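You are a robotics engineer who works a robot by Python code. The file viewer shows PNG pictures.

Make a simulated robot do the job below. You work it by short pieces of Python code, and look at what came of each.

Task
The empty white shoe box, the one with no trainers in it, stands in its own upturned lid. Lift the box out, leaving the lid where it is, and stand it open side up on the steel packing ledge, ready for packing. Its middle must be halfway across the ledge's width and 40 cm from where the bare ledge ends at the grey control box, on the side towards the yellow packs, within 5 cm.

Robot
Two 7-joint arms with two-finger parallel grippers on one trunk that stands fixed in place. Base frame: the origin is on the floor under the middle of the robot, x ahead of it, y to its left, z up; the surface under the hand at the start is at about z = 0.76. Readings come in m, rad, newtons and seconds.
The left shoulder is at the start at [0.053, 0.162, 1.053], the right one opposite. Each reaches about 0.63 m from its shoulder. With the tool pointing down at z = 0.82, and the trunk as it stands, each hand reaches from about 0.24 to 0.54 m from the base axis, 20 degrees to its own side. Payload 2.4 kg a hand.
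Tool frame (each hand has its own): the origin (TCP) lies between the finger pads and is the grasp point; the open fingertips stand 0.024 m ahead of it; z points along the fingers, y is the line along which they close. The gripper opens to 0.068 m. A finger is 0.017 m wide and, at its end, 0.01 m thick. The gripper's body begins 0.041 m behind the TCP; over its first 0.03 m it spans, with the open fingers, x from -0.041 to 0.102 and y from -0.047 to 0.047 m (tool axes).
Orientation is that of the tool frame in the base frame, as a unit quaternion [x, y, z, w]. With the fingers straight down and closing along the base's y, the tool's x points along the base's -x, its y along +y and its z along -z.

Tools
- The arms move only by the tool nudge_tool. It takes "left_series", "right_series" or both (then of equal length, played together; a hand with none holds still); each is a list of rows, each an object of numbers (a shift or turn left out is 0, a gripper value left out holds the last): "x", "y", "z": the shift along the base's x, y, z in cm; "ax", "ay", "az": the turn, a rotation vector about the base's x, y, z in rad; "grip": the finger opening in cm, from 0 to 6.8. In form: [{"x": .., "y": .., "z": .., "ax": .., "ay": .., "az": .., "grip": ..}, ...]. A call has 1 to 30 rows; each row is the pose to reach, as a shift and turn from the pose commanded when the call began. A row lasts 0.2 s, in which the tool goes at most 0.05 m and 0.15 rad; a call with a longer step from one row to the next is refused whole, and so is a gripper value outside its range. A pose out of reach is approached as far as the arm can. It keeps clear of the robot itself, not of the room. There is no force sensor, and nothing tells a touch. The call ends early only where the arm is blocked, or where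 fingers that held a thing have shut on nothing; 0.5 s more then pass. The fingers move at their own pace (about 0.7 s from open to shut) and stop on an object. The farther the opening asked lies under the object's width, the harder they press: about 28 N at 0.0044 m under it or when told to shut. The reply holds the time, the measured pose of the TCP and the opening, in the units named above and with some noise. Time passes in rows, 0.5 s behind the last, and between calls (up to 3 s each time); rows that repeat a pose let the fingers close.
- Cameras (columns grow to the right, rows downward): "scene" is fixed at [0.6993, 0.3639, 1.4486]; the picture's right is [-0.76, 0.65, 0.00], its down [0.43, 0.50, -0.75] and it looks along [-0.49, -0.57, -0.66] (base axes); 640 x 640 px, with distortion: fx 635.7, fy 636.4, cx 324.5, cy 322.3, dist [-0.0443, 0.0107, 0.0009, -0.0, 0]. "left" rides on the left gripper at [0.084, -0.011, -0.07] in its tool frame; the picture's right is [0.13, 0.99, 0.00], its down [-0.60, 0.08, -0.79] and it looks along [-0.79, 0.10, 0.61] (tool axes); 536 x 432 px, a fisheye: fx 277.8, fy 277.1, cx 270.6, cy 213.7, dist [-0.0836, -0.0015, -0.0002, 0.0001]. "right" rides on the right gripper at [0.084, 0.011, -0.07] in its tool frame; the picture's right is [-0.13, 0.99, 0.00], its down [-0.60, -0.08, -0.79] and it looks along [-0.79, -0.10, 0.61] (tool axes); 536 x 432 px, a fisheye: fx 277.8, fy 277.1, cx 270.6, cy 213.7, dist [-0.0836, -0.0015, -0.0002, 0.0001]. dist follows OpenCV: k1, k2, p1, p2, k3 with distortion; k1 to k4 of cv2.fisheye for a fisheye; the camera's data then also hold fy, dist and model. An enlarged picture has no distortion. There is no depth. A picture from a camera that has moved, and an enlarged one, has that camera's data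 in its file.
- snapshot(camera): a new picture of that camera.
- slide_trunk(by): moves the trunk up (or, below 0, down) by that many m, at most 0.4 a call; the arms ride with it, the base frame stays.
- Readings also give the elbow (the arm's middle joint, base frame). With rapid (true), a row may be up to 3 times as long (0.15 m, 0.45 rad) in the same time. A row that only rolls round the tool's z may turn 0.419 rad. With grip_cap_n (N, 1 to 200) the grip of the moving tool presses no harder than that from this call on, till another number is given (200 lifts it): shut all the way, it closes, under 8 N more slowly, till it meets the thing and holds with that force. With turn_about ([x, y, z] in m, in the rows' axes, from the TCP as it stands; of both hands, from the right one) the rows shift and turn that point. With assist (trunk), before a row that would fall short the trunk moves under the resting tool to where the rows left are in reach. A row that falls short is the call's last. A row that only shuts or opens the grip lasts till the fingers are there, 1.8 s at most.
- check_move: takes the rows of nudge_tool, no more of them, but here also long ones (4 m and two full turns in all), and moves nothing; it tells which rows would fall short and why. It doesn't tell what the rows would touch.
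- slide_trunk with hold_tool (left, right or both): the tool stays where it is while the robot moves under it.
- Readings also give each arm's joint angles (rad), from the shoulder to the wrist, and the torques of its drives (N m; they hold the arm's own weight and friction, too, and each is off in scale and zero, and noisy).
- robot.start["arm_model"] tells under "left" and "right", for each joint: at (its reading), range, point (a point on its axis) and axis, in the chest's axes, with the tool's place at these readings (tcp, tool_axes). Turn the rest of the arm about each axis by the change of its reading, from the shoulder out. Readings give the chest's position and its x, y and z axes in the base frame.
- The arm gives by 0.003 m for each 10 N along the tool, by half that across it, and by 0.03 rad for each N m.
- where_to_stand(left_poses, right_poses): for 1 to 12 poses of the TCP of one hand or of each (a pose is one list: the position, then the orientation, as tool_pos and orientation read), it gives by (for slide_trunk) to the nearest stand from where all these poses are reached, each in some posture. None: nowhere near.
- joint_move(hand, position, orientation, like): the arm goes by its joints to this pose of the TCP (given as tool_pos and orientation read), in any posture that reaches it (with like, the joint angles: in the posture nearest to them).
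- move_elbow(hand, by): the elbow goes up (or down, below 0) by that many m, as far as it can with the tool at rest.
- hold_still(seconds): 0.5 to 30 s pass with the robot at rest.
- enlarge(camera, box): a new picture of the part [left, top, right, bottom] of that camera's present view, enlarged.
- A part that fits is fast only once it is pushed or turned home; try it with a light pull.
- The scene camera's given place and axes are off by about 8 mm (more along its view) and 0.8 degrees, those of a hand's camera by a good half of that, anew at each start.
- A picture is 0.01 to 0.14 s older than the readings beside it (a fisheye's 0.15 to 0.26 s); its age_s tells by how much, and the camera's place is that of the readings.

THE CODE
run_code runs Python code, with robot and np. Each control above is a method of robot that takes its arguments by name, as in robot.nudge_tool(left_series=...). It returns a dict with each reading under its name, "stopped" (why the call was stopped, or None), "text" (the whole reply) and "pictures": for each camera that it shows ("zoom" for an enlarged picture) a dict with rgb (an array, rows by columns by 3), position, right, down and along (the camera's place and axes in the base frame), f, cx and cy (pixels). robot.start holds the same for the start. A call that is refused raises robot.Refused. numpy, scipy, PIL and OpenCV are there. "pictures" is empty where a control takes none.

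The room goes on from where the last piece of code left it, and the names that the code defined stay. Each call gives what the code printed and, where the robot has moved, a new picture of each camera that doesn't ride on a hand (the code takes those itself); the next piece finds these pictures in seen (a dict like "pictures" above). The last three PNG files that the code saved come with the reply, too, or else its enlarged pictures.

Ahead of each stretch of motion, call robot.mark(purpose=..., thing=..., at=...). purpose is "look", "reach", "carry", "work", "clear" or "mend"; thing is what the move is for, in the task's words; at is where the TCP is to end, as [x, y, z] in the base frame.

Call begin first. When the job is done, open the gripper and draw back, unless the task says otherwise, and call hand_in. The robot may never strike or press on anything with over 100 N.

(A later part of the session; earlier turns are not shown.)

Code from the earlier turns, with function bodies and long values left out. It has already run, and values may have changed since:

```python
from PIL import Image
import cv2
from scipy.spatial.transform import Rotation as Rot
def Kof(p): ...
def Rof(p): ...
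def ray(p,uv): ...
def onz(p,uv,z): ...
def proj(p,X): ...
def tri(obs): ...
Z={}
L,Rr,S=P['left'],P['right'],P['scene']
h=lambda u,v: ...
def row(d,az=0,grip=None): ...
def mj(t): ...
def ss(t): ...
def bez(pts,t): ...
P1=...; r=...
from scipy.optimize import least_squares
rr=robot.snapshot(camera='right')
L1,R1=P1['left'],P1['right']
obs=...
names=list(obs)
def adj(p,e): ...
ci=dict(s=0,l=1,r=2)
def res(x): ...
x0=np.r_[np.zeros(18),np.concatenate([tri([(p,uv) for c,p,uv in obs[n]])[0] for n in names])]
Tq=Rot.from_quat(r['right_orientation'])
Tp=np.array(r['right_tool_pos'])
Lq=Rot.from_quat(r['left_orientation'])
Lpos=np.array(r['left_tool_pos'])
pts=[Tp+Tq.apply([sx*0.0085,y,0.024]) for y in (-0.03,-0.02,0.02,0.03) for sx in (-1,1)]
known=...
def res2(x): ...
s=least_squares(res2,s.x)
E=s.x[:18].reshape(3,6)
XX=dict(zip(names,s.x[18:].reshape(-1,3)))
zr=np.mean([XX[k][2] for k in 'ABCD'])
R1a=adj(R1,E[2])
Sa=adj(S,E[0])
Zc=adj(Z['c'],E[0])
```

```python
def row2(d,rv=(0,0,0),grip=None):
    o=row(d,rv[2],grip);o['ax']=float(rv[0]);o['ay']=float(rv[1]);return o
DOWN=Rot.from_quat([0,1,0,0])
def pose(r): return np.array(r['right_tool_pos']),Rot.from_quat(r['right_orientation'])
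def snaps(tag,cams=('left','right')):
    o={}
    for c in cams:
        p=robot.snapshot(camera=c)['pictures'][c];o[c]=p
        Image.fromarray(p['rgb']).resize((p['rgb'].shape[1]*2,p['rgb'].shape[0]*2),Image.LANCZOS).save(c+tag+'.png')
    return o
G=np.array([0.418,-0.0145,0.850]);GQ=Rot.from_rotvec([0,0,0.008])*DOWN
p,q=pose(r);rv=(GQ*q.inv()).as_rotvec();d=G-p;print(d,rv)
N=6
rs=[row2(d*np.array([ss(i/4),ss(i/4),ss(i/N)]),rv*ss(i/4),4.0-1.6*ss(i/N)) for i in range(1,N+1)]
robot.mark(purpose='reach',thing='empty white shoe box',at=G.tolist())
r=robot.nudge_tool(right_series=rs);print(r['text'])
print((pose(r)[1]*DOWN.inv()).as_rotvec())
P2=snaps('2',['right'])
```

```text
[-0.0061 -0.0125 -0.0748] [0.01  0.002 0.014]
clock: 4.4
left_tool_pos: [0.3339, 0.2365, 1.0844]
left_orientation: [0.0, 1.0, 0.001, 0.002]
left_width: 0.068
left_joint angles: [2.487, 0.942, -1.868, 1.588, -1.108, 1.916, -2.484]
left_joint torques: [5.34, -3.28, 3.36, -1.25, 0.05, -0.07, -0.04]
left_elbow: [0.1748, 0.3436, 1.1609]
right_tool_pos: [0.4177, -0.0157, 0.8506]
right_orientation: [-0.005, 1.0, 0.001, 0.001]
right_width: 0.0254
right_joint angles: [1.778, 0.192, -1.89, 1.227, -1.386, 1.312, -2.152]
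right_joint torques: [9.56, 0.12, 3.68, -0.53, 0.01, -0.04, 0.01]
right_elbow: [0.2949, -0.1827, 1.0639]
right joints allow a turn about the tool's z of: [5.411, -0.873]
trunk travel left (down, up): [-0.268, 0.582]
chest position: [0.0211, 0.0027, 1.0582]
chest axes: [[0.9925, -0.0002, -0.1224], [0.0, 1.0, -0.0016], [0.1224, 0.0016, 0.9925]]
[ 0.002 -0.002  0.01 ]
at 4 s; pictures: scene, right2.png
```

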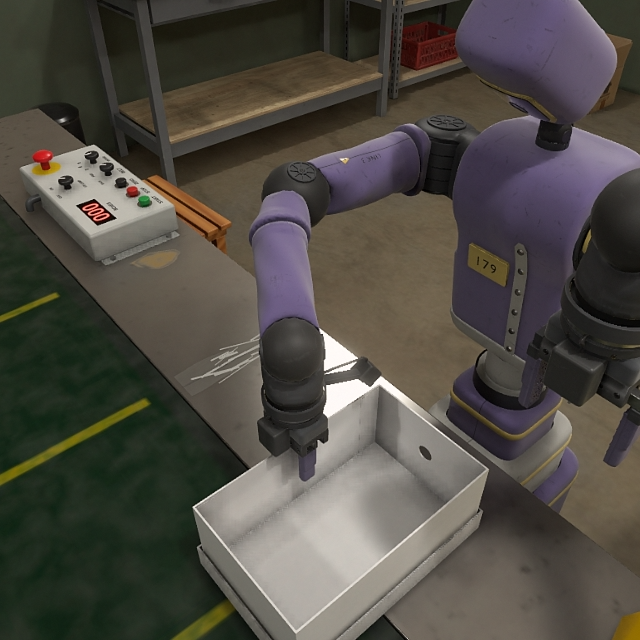

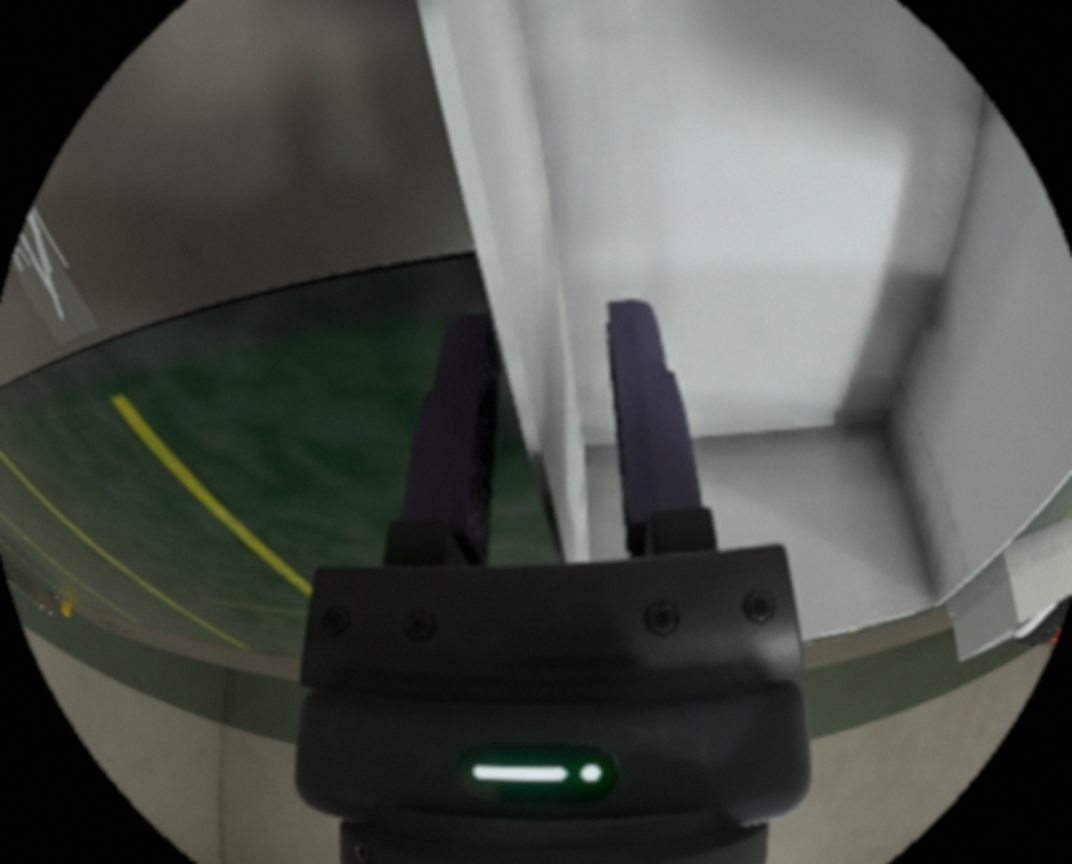

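```python
r=robot.nudge_tool(right_series=[dict(grip=0)]);print(r['right_tool_pos'],r['right_width'],r['right_joint torques'],r['stopped'])
Gm,Gq=pose(r)
Z['b2']=robot.enlarge(camera='scene',box=[350,370,520,540])['pictures']['zoom']
robot.mark(purpose='carry',thing='empty white shoe box',at=(Gm+[0,0,0.055]).tolist())
N=8
r=robot.nudge_tool(right_series=[row2([0,0,0.055*ss(i/N)]) for i in range(1,N+1)]);print(r['text'])
Z['a3']=robot.enlarge(camera='scene',box=[170,470,340,640])['pictures']['zoom']
Z['b3']=robot.enlarge(camera='scene',box=[350,370,520,540])['pictures']['zoom']
```

```text
[0.4182, -0.0159, 0.8505] 0.0028 [10.67, 0.11, 3.98, -0.41, 0.05, -0.12, 0.02] None
clock: 7.7
left_tool_pos: [0.334, 0.2365, 1.0844]
left_orientation: [0.0, 1.0, 0.001, 0.002]
left_width: 0.068
left_joint angles: [2.487, 0.942, -1.868, 1.59, -1.108, 1.915, -2.484]
left_joint torques: [5.33, -2.99, 3.32, -1.36, 0.04, -0.08, -0.07]
left_elbow: [0.1748, 0.3436, 1.1609]
right_tool_pos: [0.421, -0.0162, 0.9035]
right_orientation: [-0.007, 1.0, 0.001, 0.0]
right_width: 0.0028
right_joint angles: [1.897, 0.199, -1.852, 1.222, -1.297, 1.415, -2.182]
right_joint torques: [9.99, 0.53, 4.02, -0.53, 0.03, -0.19, 0.04]
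right_elbow: [0.2881, -0.1849, 1.0908]
right joints allow a turn about the tool's z of: [5.411, -0.873]
trunk travel left (down, up): [-0.268, 0.582]
chest position: [0.0212, 0.0027, 1.0585]
chest axes: [[0.9925, -0.0002, -0.1224], [0.0, 1.0, -0.0016], [0.1224, 0.0016, 0.9925]]
at 8 s; pictures: scene, 027_zoom.png, 029_zoom.png, 030_zoom.png
```

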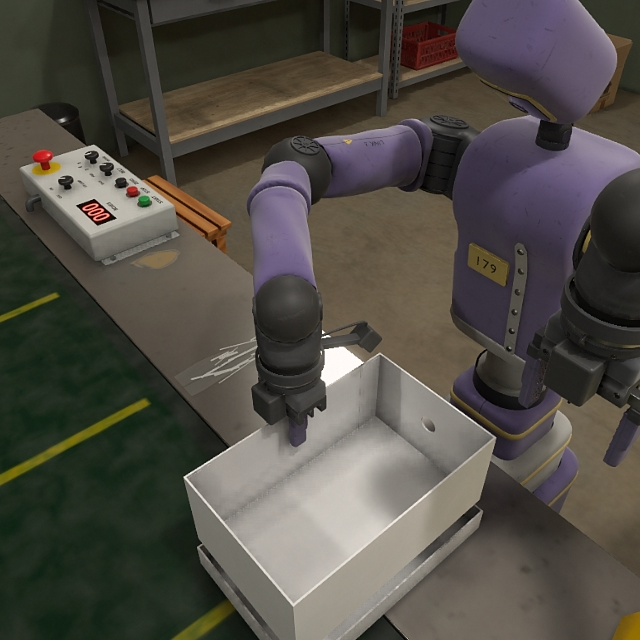

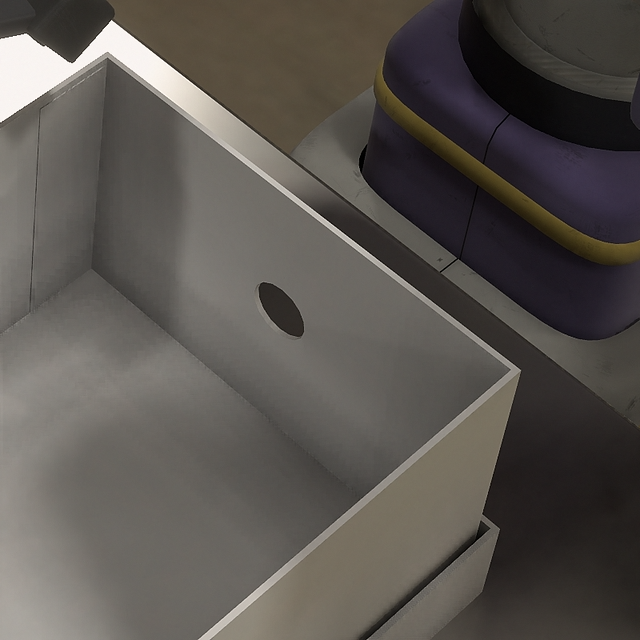

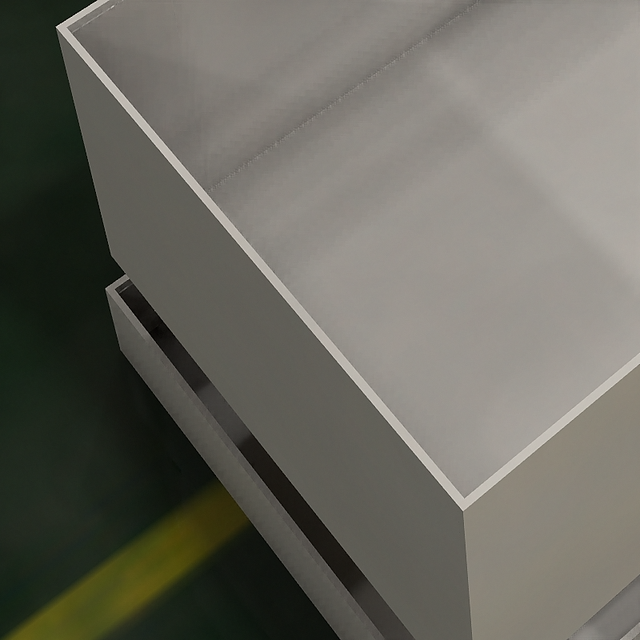

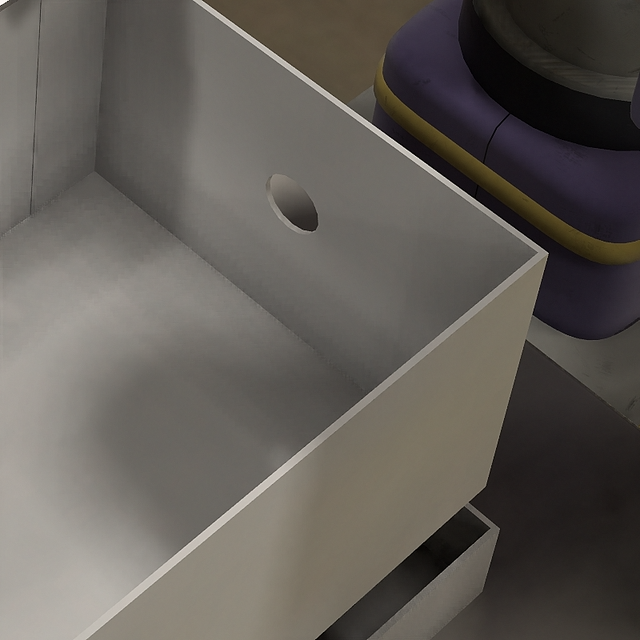

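```python
p,q=pose(r)
off=Gq.inv().apply(np.array([0.418,0.0689,Gm[2]])-Gm)
c0=p+q.apply(off)
TQ=Rot.from_rotvec([0,0,-np.pi/2-0.004])*Gq
c1=np.array([0.314,-0.247,Gm[2]+0.012])
rv=(TQ*q.inv()).as_rotvec();print(c0,rv)
N=19;rs=[]
for i in range(1,N+1):
    t=i/N;u=ss(t/0.92)
    c=c0+(c1-c0)*u
    c[2]=c0[2]+0.02*ss(t/0.22)+(c1[2]-c0[2]-0.02)*ss((t-0.6)/0.4)
    qi=Rot.from_rotvec(rv*u)*q
    rs.append(row2(c-qi.apply(off)-p,rv*u))
    cs=np.array([c+Rot.from_rotvec(rv*u).apply([a*0.136,b*0.086,0]) for a in(-1,1) for b in(-1,1)])
    print(i,c,round(rv[2]*u,3),'maxy',cs[:,1].max().round(3),'minx',cs[:,0].min().round(3),'bottom',round(c[2]-Gm[2]+0.003,3))
T=c1-TQ.apply(off);T[2]=Gm[2]-0.003
t=robot.check_move(right_series=rs)['text'];print(t,T)
if t.startswith('every row'):
    robot.mark(purpose='carry',thing='empty white shoe box',at=T.tolist())
    r=robot.nudge_tool(right_series=rs);print(r['text'])
    print((pose(r)[1]*TQ.inv()).as_rotvec())
    Z['e']=robot.enlarge(camera='scene',box=[130,190,410,470])['pictures']['zoom']
```

```text
[0.4208 0.0686 0.9035] [ 0.      0.     -1.5748]
1 [0.4198 0.0656 0.9064] -0.015 maxy 0.154 minx 0.283 bottom 0.059
2 [0.4169 0.0572 0.9129] -0.057 maxy 0.151 minx 0.276 bottom 0.065
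3 [0.4124 0.0439 0.9196] -0.123 maxy 0.146 minx 0.267 bottom 0.072
4 [0.4066 0.0266 0.9234] -0.21 maxy 0.139 minx 0.256 bottom 0.076
5 [0.3996 0.0059 0.9235] -0.313 maxy 0.13 minx 0.244 bottom 0.076
6 [ 0.3917 -0.0174  0.9235] -0.429 maxy 0.117 minx 0.232 bottom 0.076
7 [ 0.3831 -0.0427  0.9235] -0.555 maxy 0.102 minx 0.222 bottom 0.076
8 [ 0.3742 -0.0692  0.9235] -0.688 maxy 0.084 minx 0.214 bottom 0.076
9 [ 0.365  -0.0962  0.9235] -0.823 maxy 0.062 minx 0.209 bottom 0.076
10 [ 0.3559 -0.1231  0.9235] -0.956 maxy 0.038 minx 0.207 bottom 0.076
11 [ 0.3471 -0.149   0.9235] -1.086 maxy 0.011 minx 0.208 bottom 0.076
12 [ 0.3389 -0.1734  0.9224] -1.208 maxy -0.016 minx 0.21 bottom 0.075
13 [ 0.3314 -0.1954  0.9165] -1.317 maxy -0.042 minx 0.214 bottom 0.069
14 [ 0.325  -0.2145  0.907 ] -1.412 maxy -0.067 minx 0.219 bottom 0.059
15 [ 0.3198 -0.2297  0.8954] -1.489 maxy -0.087 minx 0.223 bottom 0.048
16 [ 0.3162 -0.2406  0.8835] -1.543 maxy -0.102 minx 0.226 bottom 0.036
17 [ 0.3142 -0.2463  0.8729] -1.571 maxy -0.11 minx 0.228 bottom 0.025
18 [ 0.314  -0.247   0.8654] -1.575 maxy -0.111 minx 0.227 bottom 0.018
19 [ 0.314  -0.247   0.8625] -1.575 maxy -0.111 minx 0.227 bottom 0.015
every row is in reach [ 0.2292 -0.2469  0.8475]
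clock: 11.9
left_tool_pos: [0.3343, 0.2349, 1.085]
left_orientation: [0.0, 1.0, 0.002, 0.002]
left_width: 0.068
left_joint angles: [2.482, 0.939, -1.869, 1.58, -1.112, 1.915, -2.491]
left_joint torques: [5.48, -2.61, 3.24, -1.22, 0.04, -0.07, -0.04]
left_elbow: [0.1737, 0.3404, 1.1567]
right_tool_pos: [0.2292, -0.2466, 0.8622]
right_orientation: [0.703, 0.711, 0.006, 0.005]
right_width: 0.0001
right_joint angles: [2.119, 1.553, -2.142, 2.438, -1.686, 1.464, -0.695]
right_joint torques: [2.82, -1.38, 3.43, 0.49, -0.01, -0.02, -0.05]
right_elbow: [0.0849, -0.4007, 1.0493]
right joints allow a turn about the tool's z of: [3.665, -2.269]
trunk travel left (down, up): [-0.268, 0.582]
chest position: [0.0192, -0.0001, 1.0583]
chest axes: [[0.9927, 0.0, -0.1206], [0.0, 1.0, 0.0003], [0.1206, -0.0003, 0.9927]]
[ 0.0015 -0.0136  0.0013]
at 12 s; pictures: scene, 034_zoom.png
```

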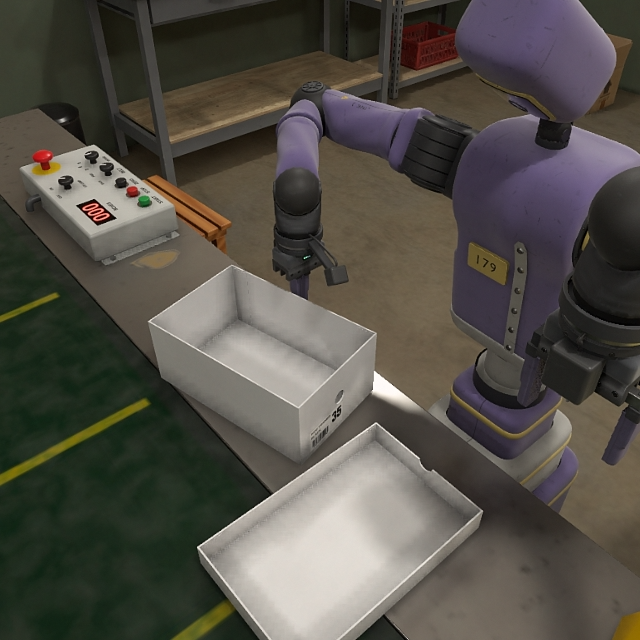

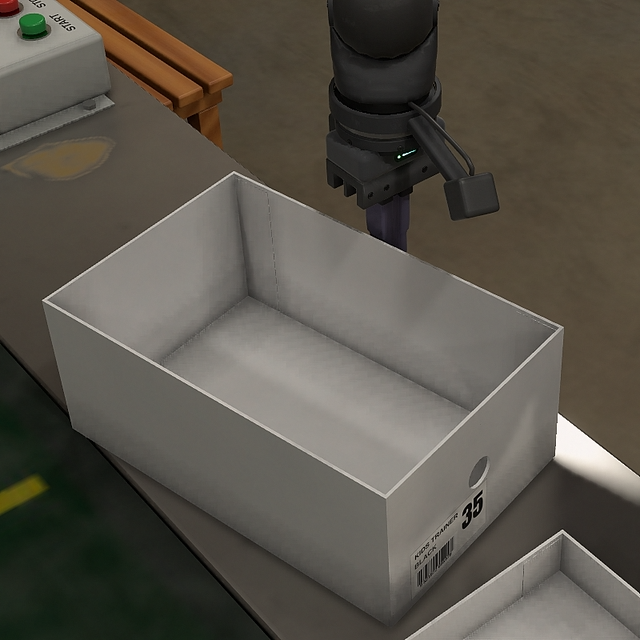

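```python
Ze=adj(Z['e'],E[0])
for z in (0.868,0.871,0.874):
    c=np.array([onz(Ze,q_,z) for q_ in [(42,301),(387,499),(564,327),(234,171)]])
    print(z,c,c.mean(0),[round(float(np.linalg.norm(c[i]-c[i-1])),4) for i in range(4)],np.degrees(np.arctan2(*(c[1]-c[0])[[1,0]])))
print('bottom',[onz(Ze,q_,0.758) for q_ in [(73,429),(390,627),(554,459)]])
P4=snaps('4')
Z['h']=robot.enlarge(camera='scene',box=[190,340,490,640])['pictures']['zoom']
im=Z['h']['rgb'].copy()
for zz,uv in [(Z['a'],(106,288)),(Z['b'],(499,528)),(Z['a'],(120,349))]:
    u=proj(Z['h'],onz(zz,uv,0.79))[0];cv2.circle(im,(int(round(u[0])),int(round(u[1]))),4,(255,0,0),1)
Image.fromarray(im).save('lid4.png')
```

```text
0.868 [[ 0.445  -0.3191  0.868 ]
 [ 0.3825 -0.0546  0.868 ]
 [ 0.2151 -0.0941  0.868 ]
 [ 0.2772 -0.3584  0.868 ]] [ 0.3299 -0.2065  0.868 ] [0.1724, 0.2717, 0.172, 0.2714] 103.29396931723618
0.871 [[ 0.4463 -0.3155  0.871 ]
 [ 0.3841 -0.0525  0.871 ]
 [ 0.2175 -0.0918  0.871 ]
 [ 0.2793 -0.3547  0.871 ]] [ 0.3318 -0.2036  0.871 ] [0.1715, 0.2703, 0.1711, 0.27] 103.29396931723618
0.874 [[ 0.4475 -0.312   0.874 ]
 [ 0.3857 -0.0503  0.874 ]
 [ 0.22   -0.0894  0.874 ]
 [ 0.2814 -0.3509  0.874 ]] [ 0.3337 -0.2007  0.874 ] [0.1706, 0.2689, 0.1702, 0.2686] 103.29396931723616
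bottom [array([ 0.4456, -0.3165,  0.758 ]), array([ 0.3838, -0.0548,  0.758 ]), array([ 0.2193, -0.0906,  0.758 ])]
at 12 s; pictures: left4.png, right4.png, lid4.png
```

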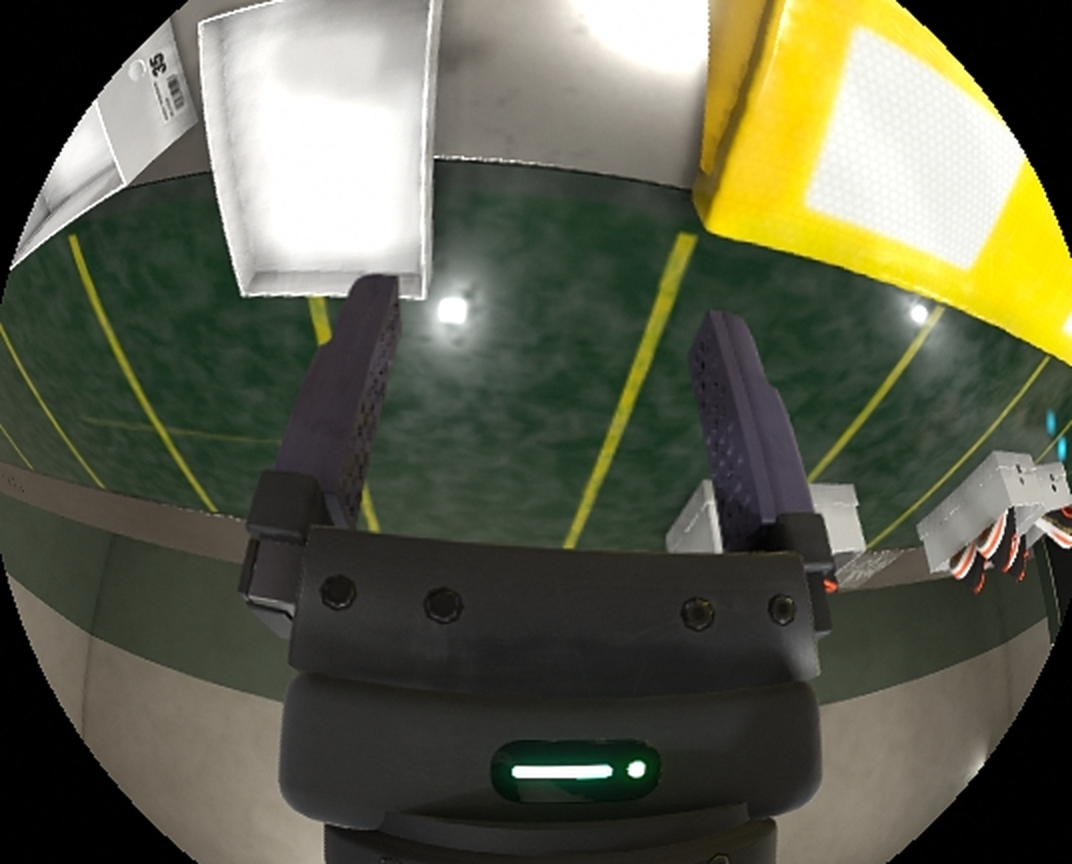

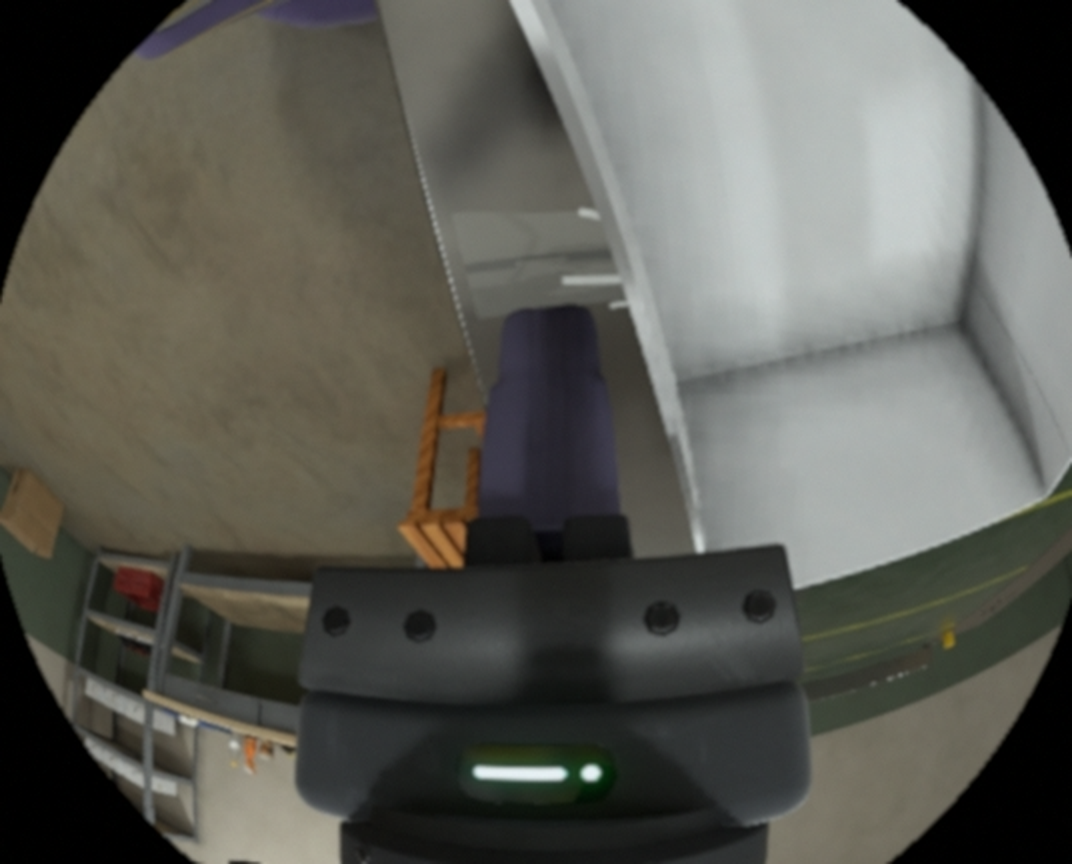

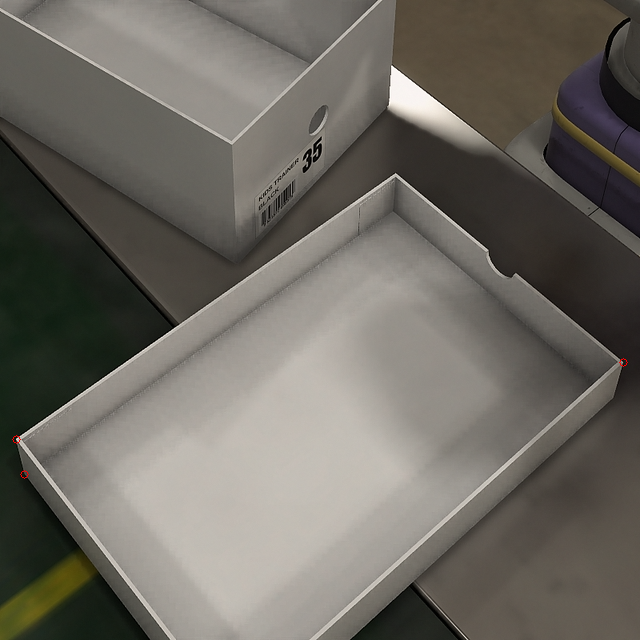

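```python
c=np.array([onz(Ze,q_,0.871) for q_ in [(42,301),(387,499),(564,327),(234,171)]])
cen=c.mean(0);wm=(c[2]+c[3])/2;nrm=(cen-wm)/np.linalg.norm(cen-wm);yaw=np.arctan2(nrm[1],nrm[0])
R4=adj(P4['right'],E[2]);w=[onz(R4,h(*q_),0.871) for q_ in [(520,0),(612,220),(665,380)]]
print(wm,yaw,[float((x-wm)@nrm) for x in w])
G2=wm+nrm*np.mean([float((x-wm)@nrm) for x in w]);G2[2]=0.844
G2Q=Rot.from_rotvec([0,0,-np.pi/2+yaw])*DOWN
p,q=pose(r);rv=(G2Q*q.inv()).as_rotvec();d=G2-p;print(d,rv)
zs=[0.870,0.888,0.905,0.914,0.918,0.918,0.915,0.909,0.898,0.880,0.862,0.849,0.844]
us=[0,0,0.05,0.25,0.55,0.8,0.95,1,1,1,1,1,1]
gs=[0,0,0,3,3,3,3,3,3,3,3,3,3]
rs=[row2([d[0]*u,d[1]*u,z-p[2]],rv*u,g) for z,u,g in zip(zs,us,gs)]
t=robot.check_move(right_series=rs)['text'];print(t)
if t.startswith('every row'):
    robot.mark(purpose='mend',thing='empty white shoe box',at=G2.tolist())
    r=robot.nudge_tool(right_series=rs);print(r['text'])
    print(pose(r)[0]-G2,(pose(r)[1]*G2Q.inv()).as_rotvec())
    P5=snaps('5',['right'])
```

```text
[ 0.2484 -0.2232  0.871 ] 0.2309684430477623 [-6.529150653571064e-05, 6.873973848733456e-05, 0.0004202671791925083]
[ 0.0194  0.0234 -0.0182] [-0.0032  0.0153  0.2196]
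every row is in reach
clock: 14.8
left_tool_pos: [0.3344, 0.235, 1.085]
left_orientation: [0.0, 1.0, 0.002, 0.002]
left_width: 0.068
left_joint angles: [2.482, 0.941, -1.869, 1.581, -1.112, 1.915, -2.491]
left_joint torques: [5.25, -2.86, 3.3, -1.33, 0.05, -0.06, -0.05]
left_elbow: [0.1752, 0.3404, 1.161]
right_tool_pos: [0.2486, -0.2221, 0.8447]
right_orientation: [0.621, 0.784, -0.002, -0.003]
right_width: 0.03
right_joint angles: [1.96, 1.351, -2.086, 2.358, -1.705, 1.354, -0.796]
right_joint torques: [4.31, -0.54, 3.44, 0.67, 0.01, -0.02, -0.03]
right_elbow: [0.128, -0.3922, 1.0608]
right joints allow a turn about the tool's z of: [3.665, -2.269]
trunk travel left (down, up): [-0.268, 0.582]
chest position: [0.0195, 0.0, 1.0583]
chest axes: [[0.9927, 0.0, -0.1209], [0.0, 1.0, 0.0002], [0.1209, -0.0002, 0.9927]]
[0.     0.0011 0.0007] [0.0006 0.0072 0.    ]
at 15 s; pictures: scene, right5.png
```

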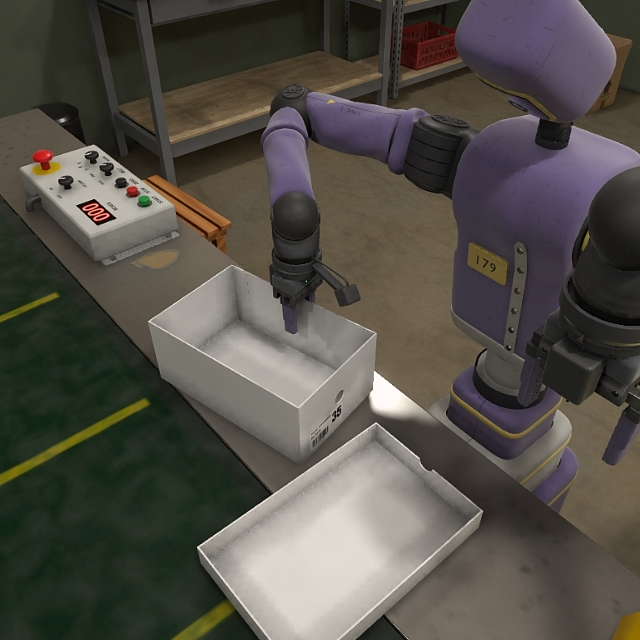

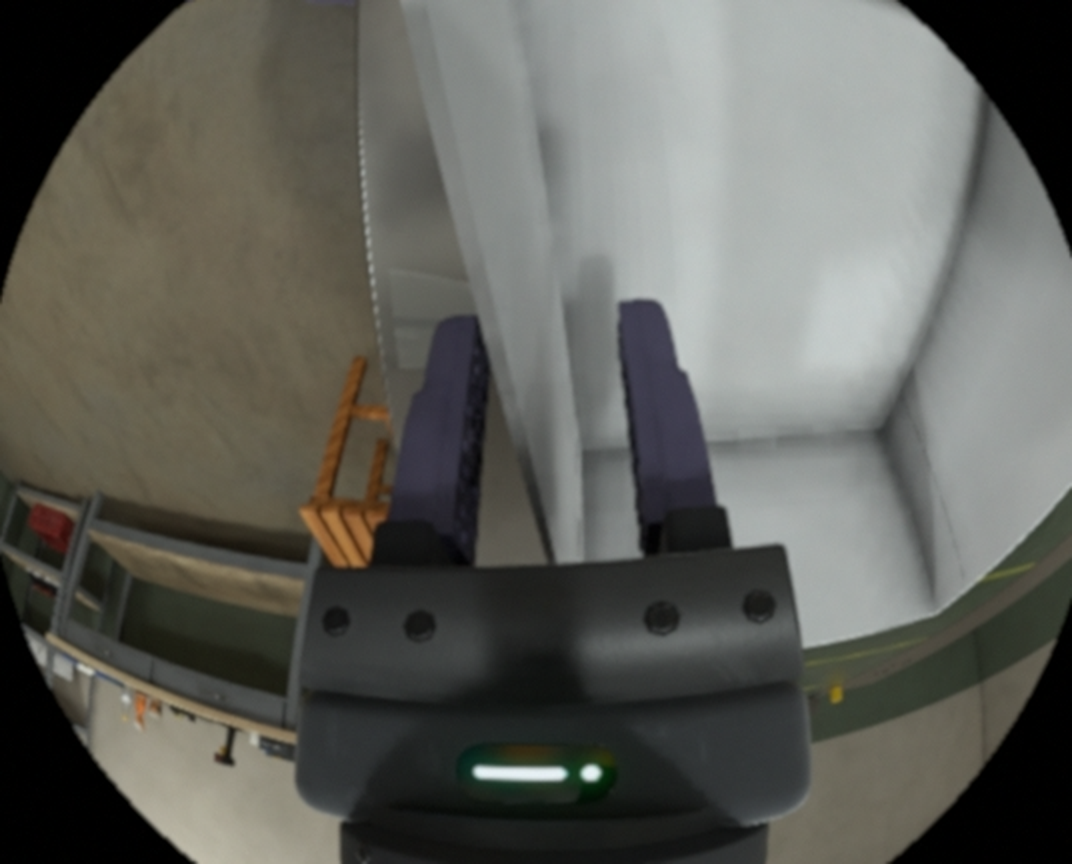

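```python
r=robot.nudge_tool(right_series=[dict(grip=0)]);print(r['right_tool_pos'],r['right_width'],r['stopped'])
p,q=pose(r)
if 0.0012<r['right_width']<0.006:
    o=cen-p;o[2]=0
    rv=np.array([0,0,0.005-yaw])
    T=np.array([0.314,-0.247,p[2]])-Rot.from_rotvec(rv).apply(o);d=T-p;print(T,d)
    zs=[.003,.008,.011,.012,.012,.012,.011,.008,.004,.001,-0.0005]
    us=[ss((i-0.5)/7.5) for i in range(len(zs))]
    rs=[row2([d[0]*u,d[1]*u,z],rv*u) for z,u in zip(zs,us)]
    robot.mark(purpose='mend',thing='empty white shoe box',at=T.tolist())
    r=robot.nudge_tool(right_series=rs);print(r['text'])
    Z['e2']=robot.enlarge(camera='scene',box=[130,190,410,470])['pictures']['zoom']
```

```text
[0.2483, -0.2222, 0.8442] 0.0027 None
[ 0.2285 -0.2464  0.8442] [-0.0198 -0.0242  0.    ]
clock: 18.6
left_tool_pos: [0.3344, 0.2348, 1.085]
left_orientation: [0.0, 1.0, 0.002, 0.002]
left_width: 0.068
left_joint angles: [2.482, 0.939, -1.869, 1.58, -1.112, 1.915, -2.491]
left_joint torques: [5.3, -3.02, 3.32, -1.23, 0.05, -0.07, -0.05]
left_elbow: [0.1732, 0.3402, 1.1605]
right_tool_pos: [0.2283, -0.2465, 0.8444]
right_orientation: [0.705, 0.709, 0.0, -0.001]
right_width: 0.0027
right_joint angles: [1.955, 1.529, -2.073, 2.416, -1.742, 1.405, -0.679]
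right_joint torques: [2.99, -1.6, 3.6, 0.57, 0.16, 0.0, -0.02]
right_elbow: [0.0888, -0.4012, 1.0475]
right joints allow a turn about the tool's z of: [3.665, -2.269]
trunk travel left (down, up): [-0.268, 0.582]
chest position: [0.0192, -0.0002, 1.0583]
chest axes: [[0.9927, 0.0, -0.1206], [0.0, 1.0, 0.0004], [0.1206, -0.0004, 0.9927]]
at 19 s; pictures: scene, 045_zoom.png
```

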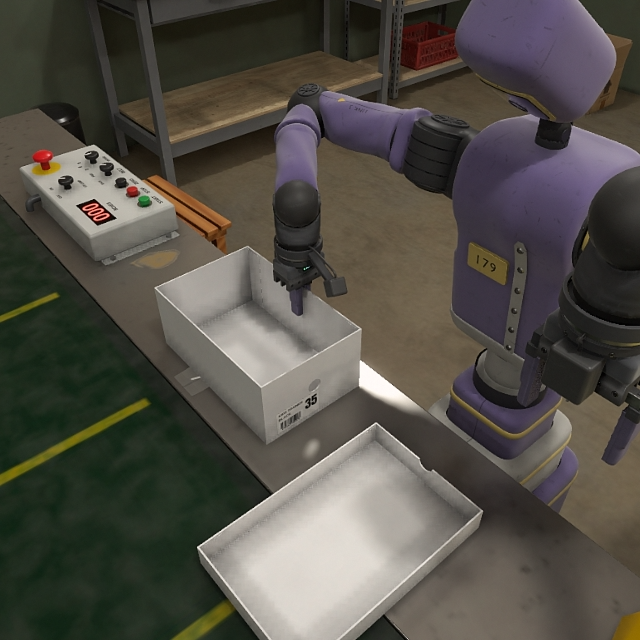

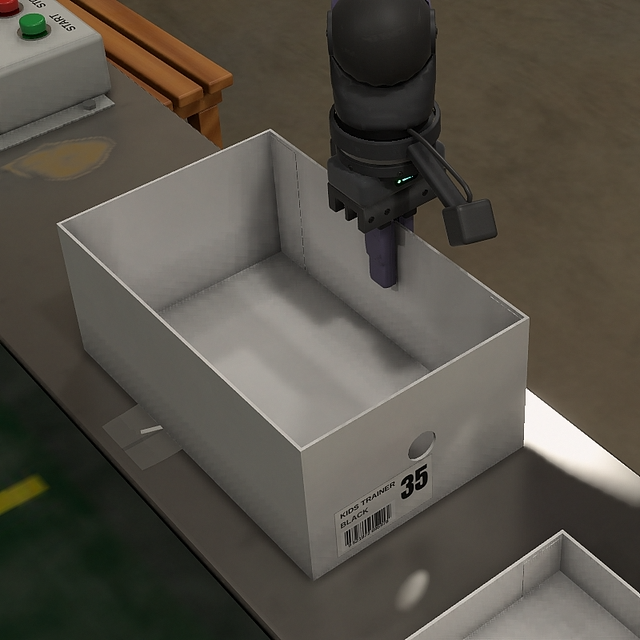

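```python
Ze2=adj(Z['e2'],E[0]);px=[(57,224),(302,451),(529,317),(270,128)]
c=np.array([onz(Ze2,q_,0.871) for q_ in px]);print(c,c.mean(0))
print('bottom',[onz(Ze2,q_,0.758) for q_ in [(84,351),(313,580),(523,446)]])
if np.linalg.norm(c.mean(0)[:2]-[0.314,-0.247])<0.012:
    p,q=pose(r)
    robot.mark(purpose='clear',thing='empty white shoe box',at=(p+[0.02,0,0.13]).tolist())
    N=7
    rs=[row2([0,0,0],grip=4.0)]+[row2([0.02*ss((i-3)/4),0,0.13*ss(i/N)],grip=4.0+2.8*ss(i/4)) for i in range(1,N+1)]
    t=robot.check_move(right_series=rs)['text'];print(t)
    if t.startswith('every row'):
        r=robot.nudge_tool(right_series=rs);print(r['text'])
        Z['e3']=robot.enlarge(camera='scene',box=[60,170,530,640])['pictures']['zoom']
        im=Z['e3']['rgb'].copy()
        for zz,uv in [(Z['a'],(106,288)),(Z['b'],(499,528))]+[(Z['e2'],u) for u in px]:
            u=proj(Z['e3'],onz(zz,uv,0.79))[0];cv2.circle(im,(int(round(u[0])),int(round(u[1]))),4,(255,0,0),1)
        Image.fromarray(im).save('final.png')
```

```text
[[ 0.4014 -0.3793  0.871 ]
 [ 0.3981 -0.1098  0.871 ]
 [ 0.2275 -0.1121  0.871 ]
 [ 0.2301 -0.3823  0.871 ]] [ 0.3143 -0.2459  0.871 ]
bottom [array([ 0.4018, -0.38  ,  0.758 ]), array([ 0.3978, -0.1114,  0.758 ]), array([ 0.2269, -0.1123,  0.758 ])]
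every row is in reach
clock: 21.0
left_tool_pos: [0.3343, 0.2349, 1.085]
left_orientation: [0.0, 1.0, 0.002, 0.002]
left_width: 0.068
left_joint angles: [2.482, 0.941, -1.869, 1.581, -1.112, 1.915, -2.491]
left_joint torques: [5.43, -2.76, 3.23, -1.22, 0.05, -0.06, -0.05]
left_elbow: [0.1747, 0.3412, 1.1588]
right_tool_pos: [0.2472, -0.2455, 0.9741]
right_orientation: [0.706, 0.708, -0.002, -0.002]
right_width: 0.068
right_joint angles: [2.194, 1.421, -1.7, 2.278, -1.265, 1.803, -0.686]
right_joint torques: [3.44, -2.44, 3.41, -0.55, -0.04, -0.13, 0.0]
right_elbow: [0.1084, -0.396, 1.0772]
right joints allow a turn about the tool's z of: [3.665, -2.269]
trunk travel left (down, up): [-0.268, 0.582]
chest position: [0.0194, -0.0001, 1.0583]
chest axes: [[0.9927, 0.0, -0.1208], [0.0, 1.0, 0.0003], [0.1208, -0.0003, 0.9927]]
at 21 s; pictures: scene, final.png
```

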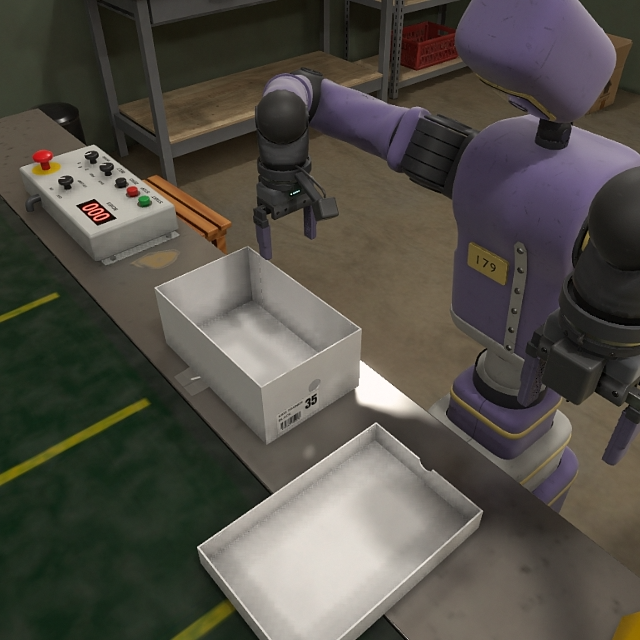

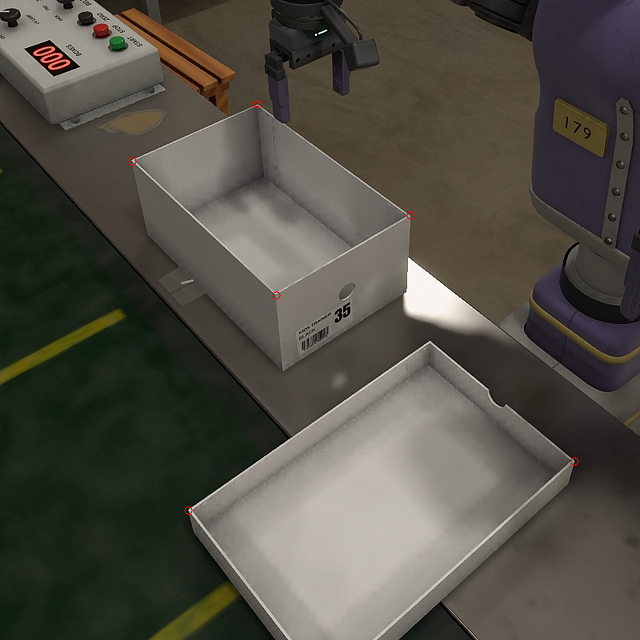

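Request:
hand_in()

```text
Handed in.
```

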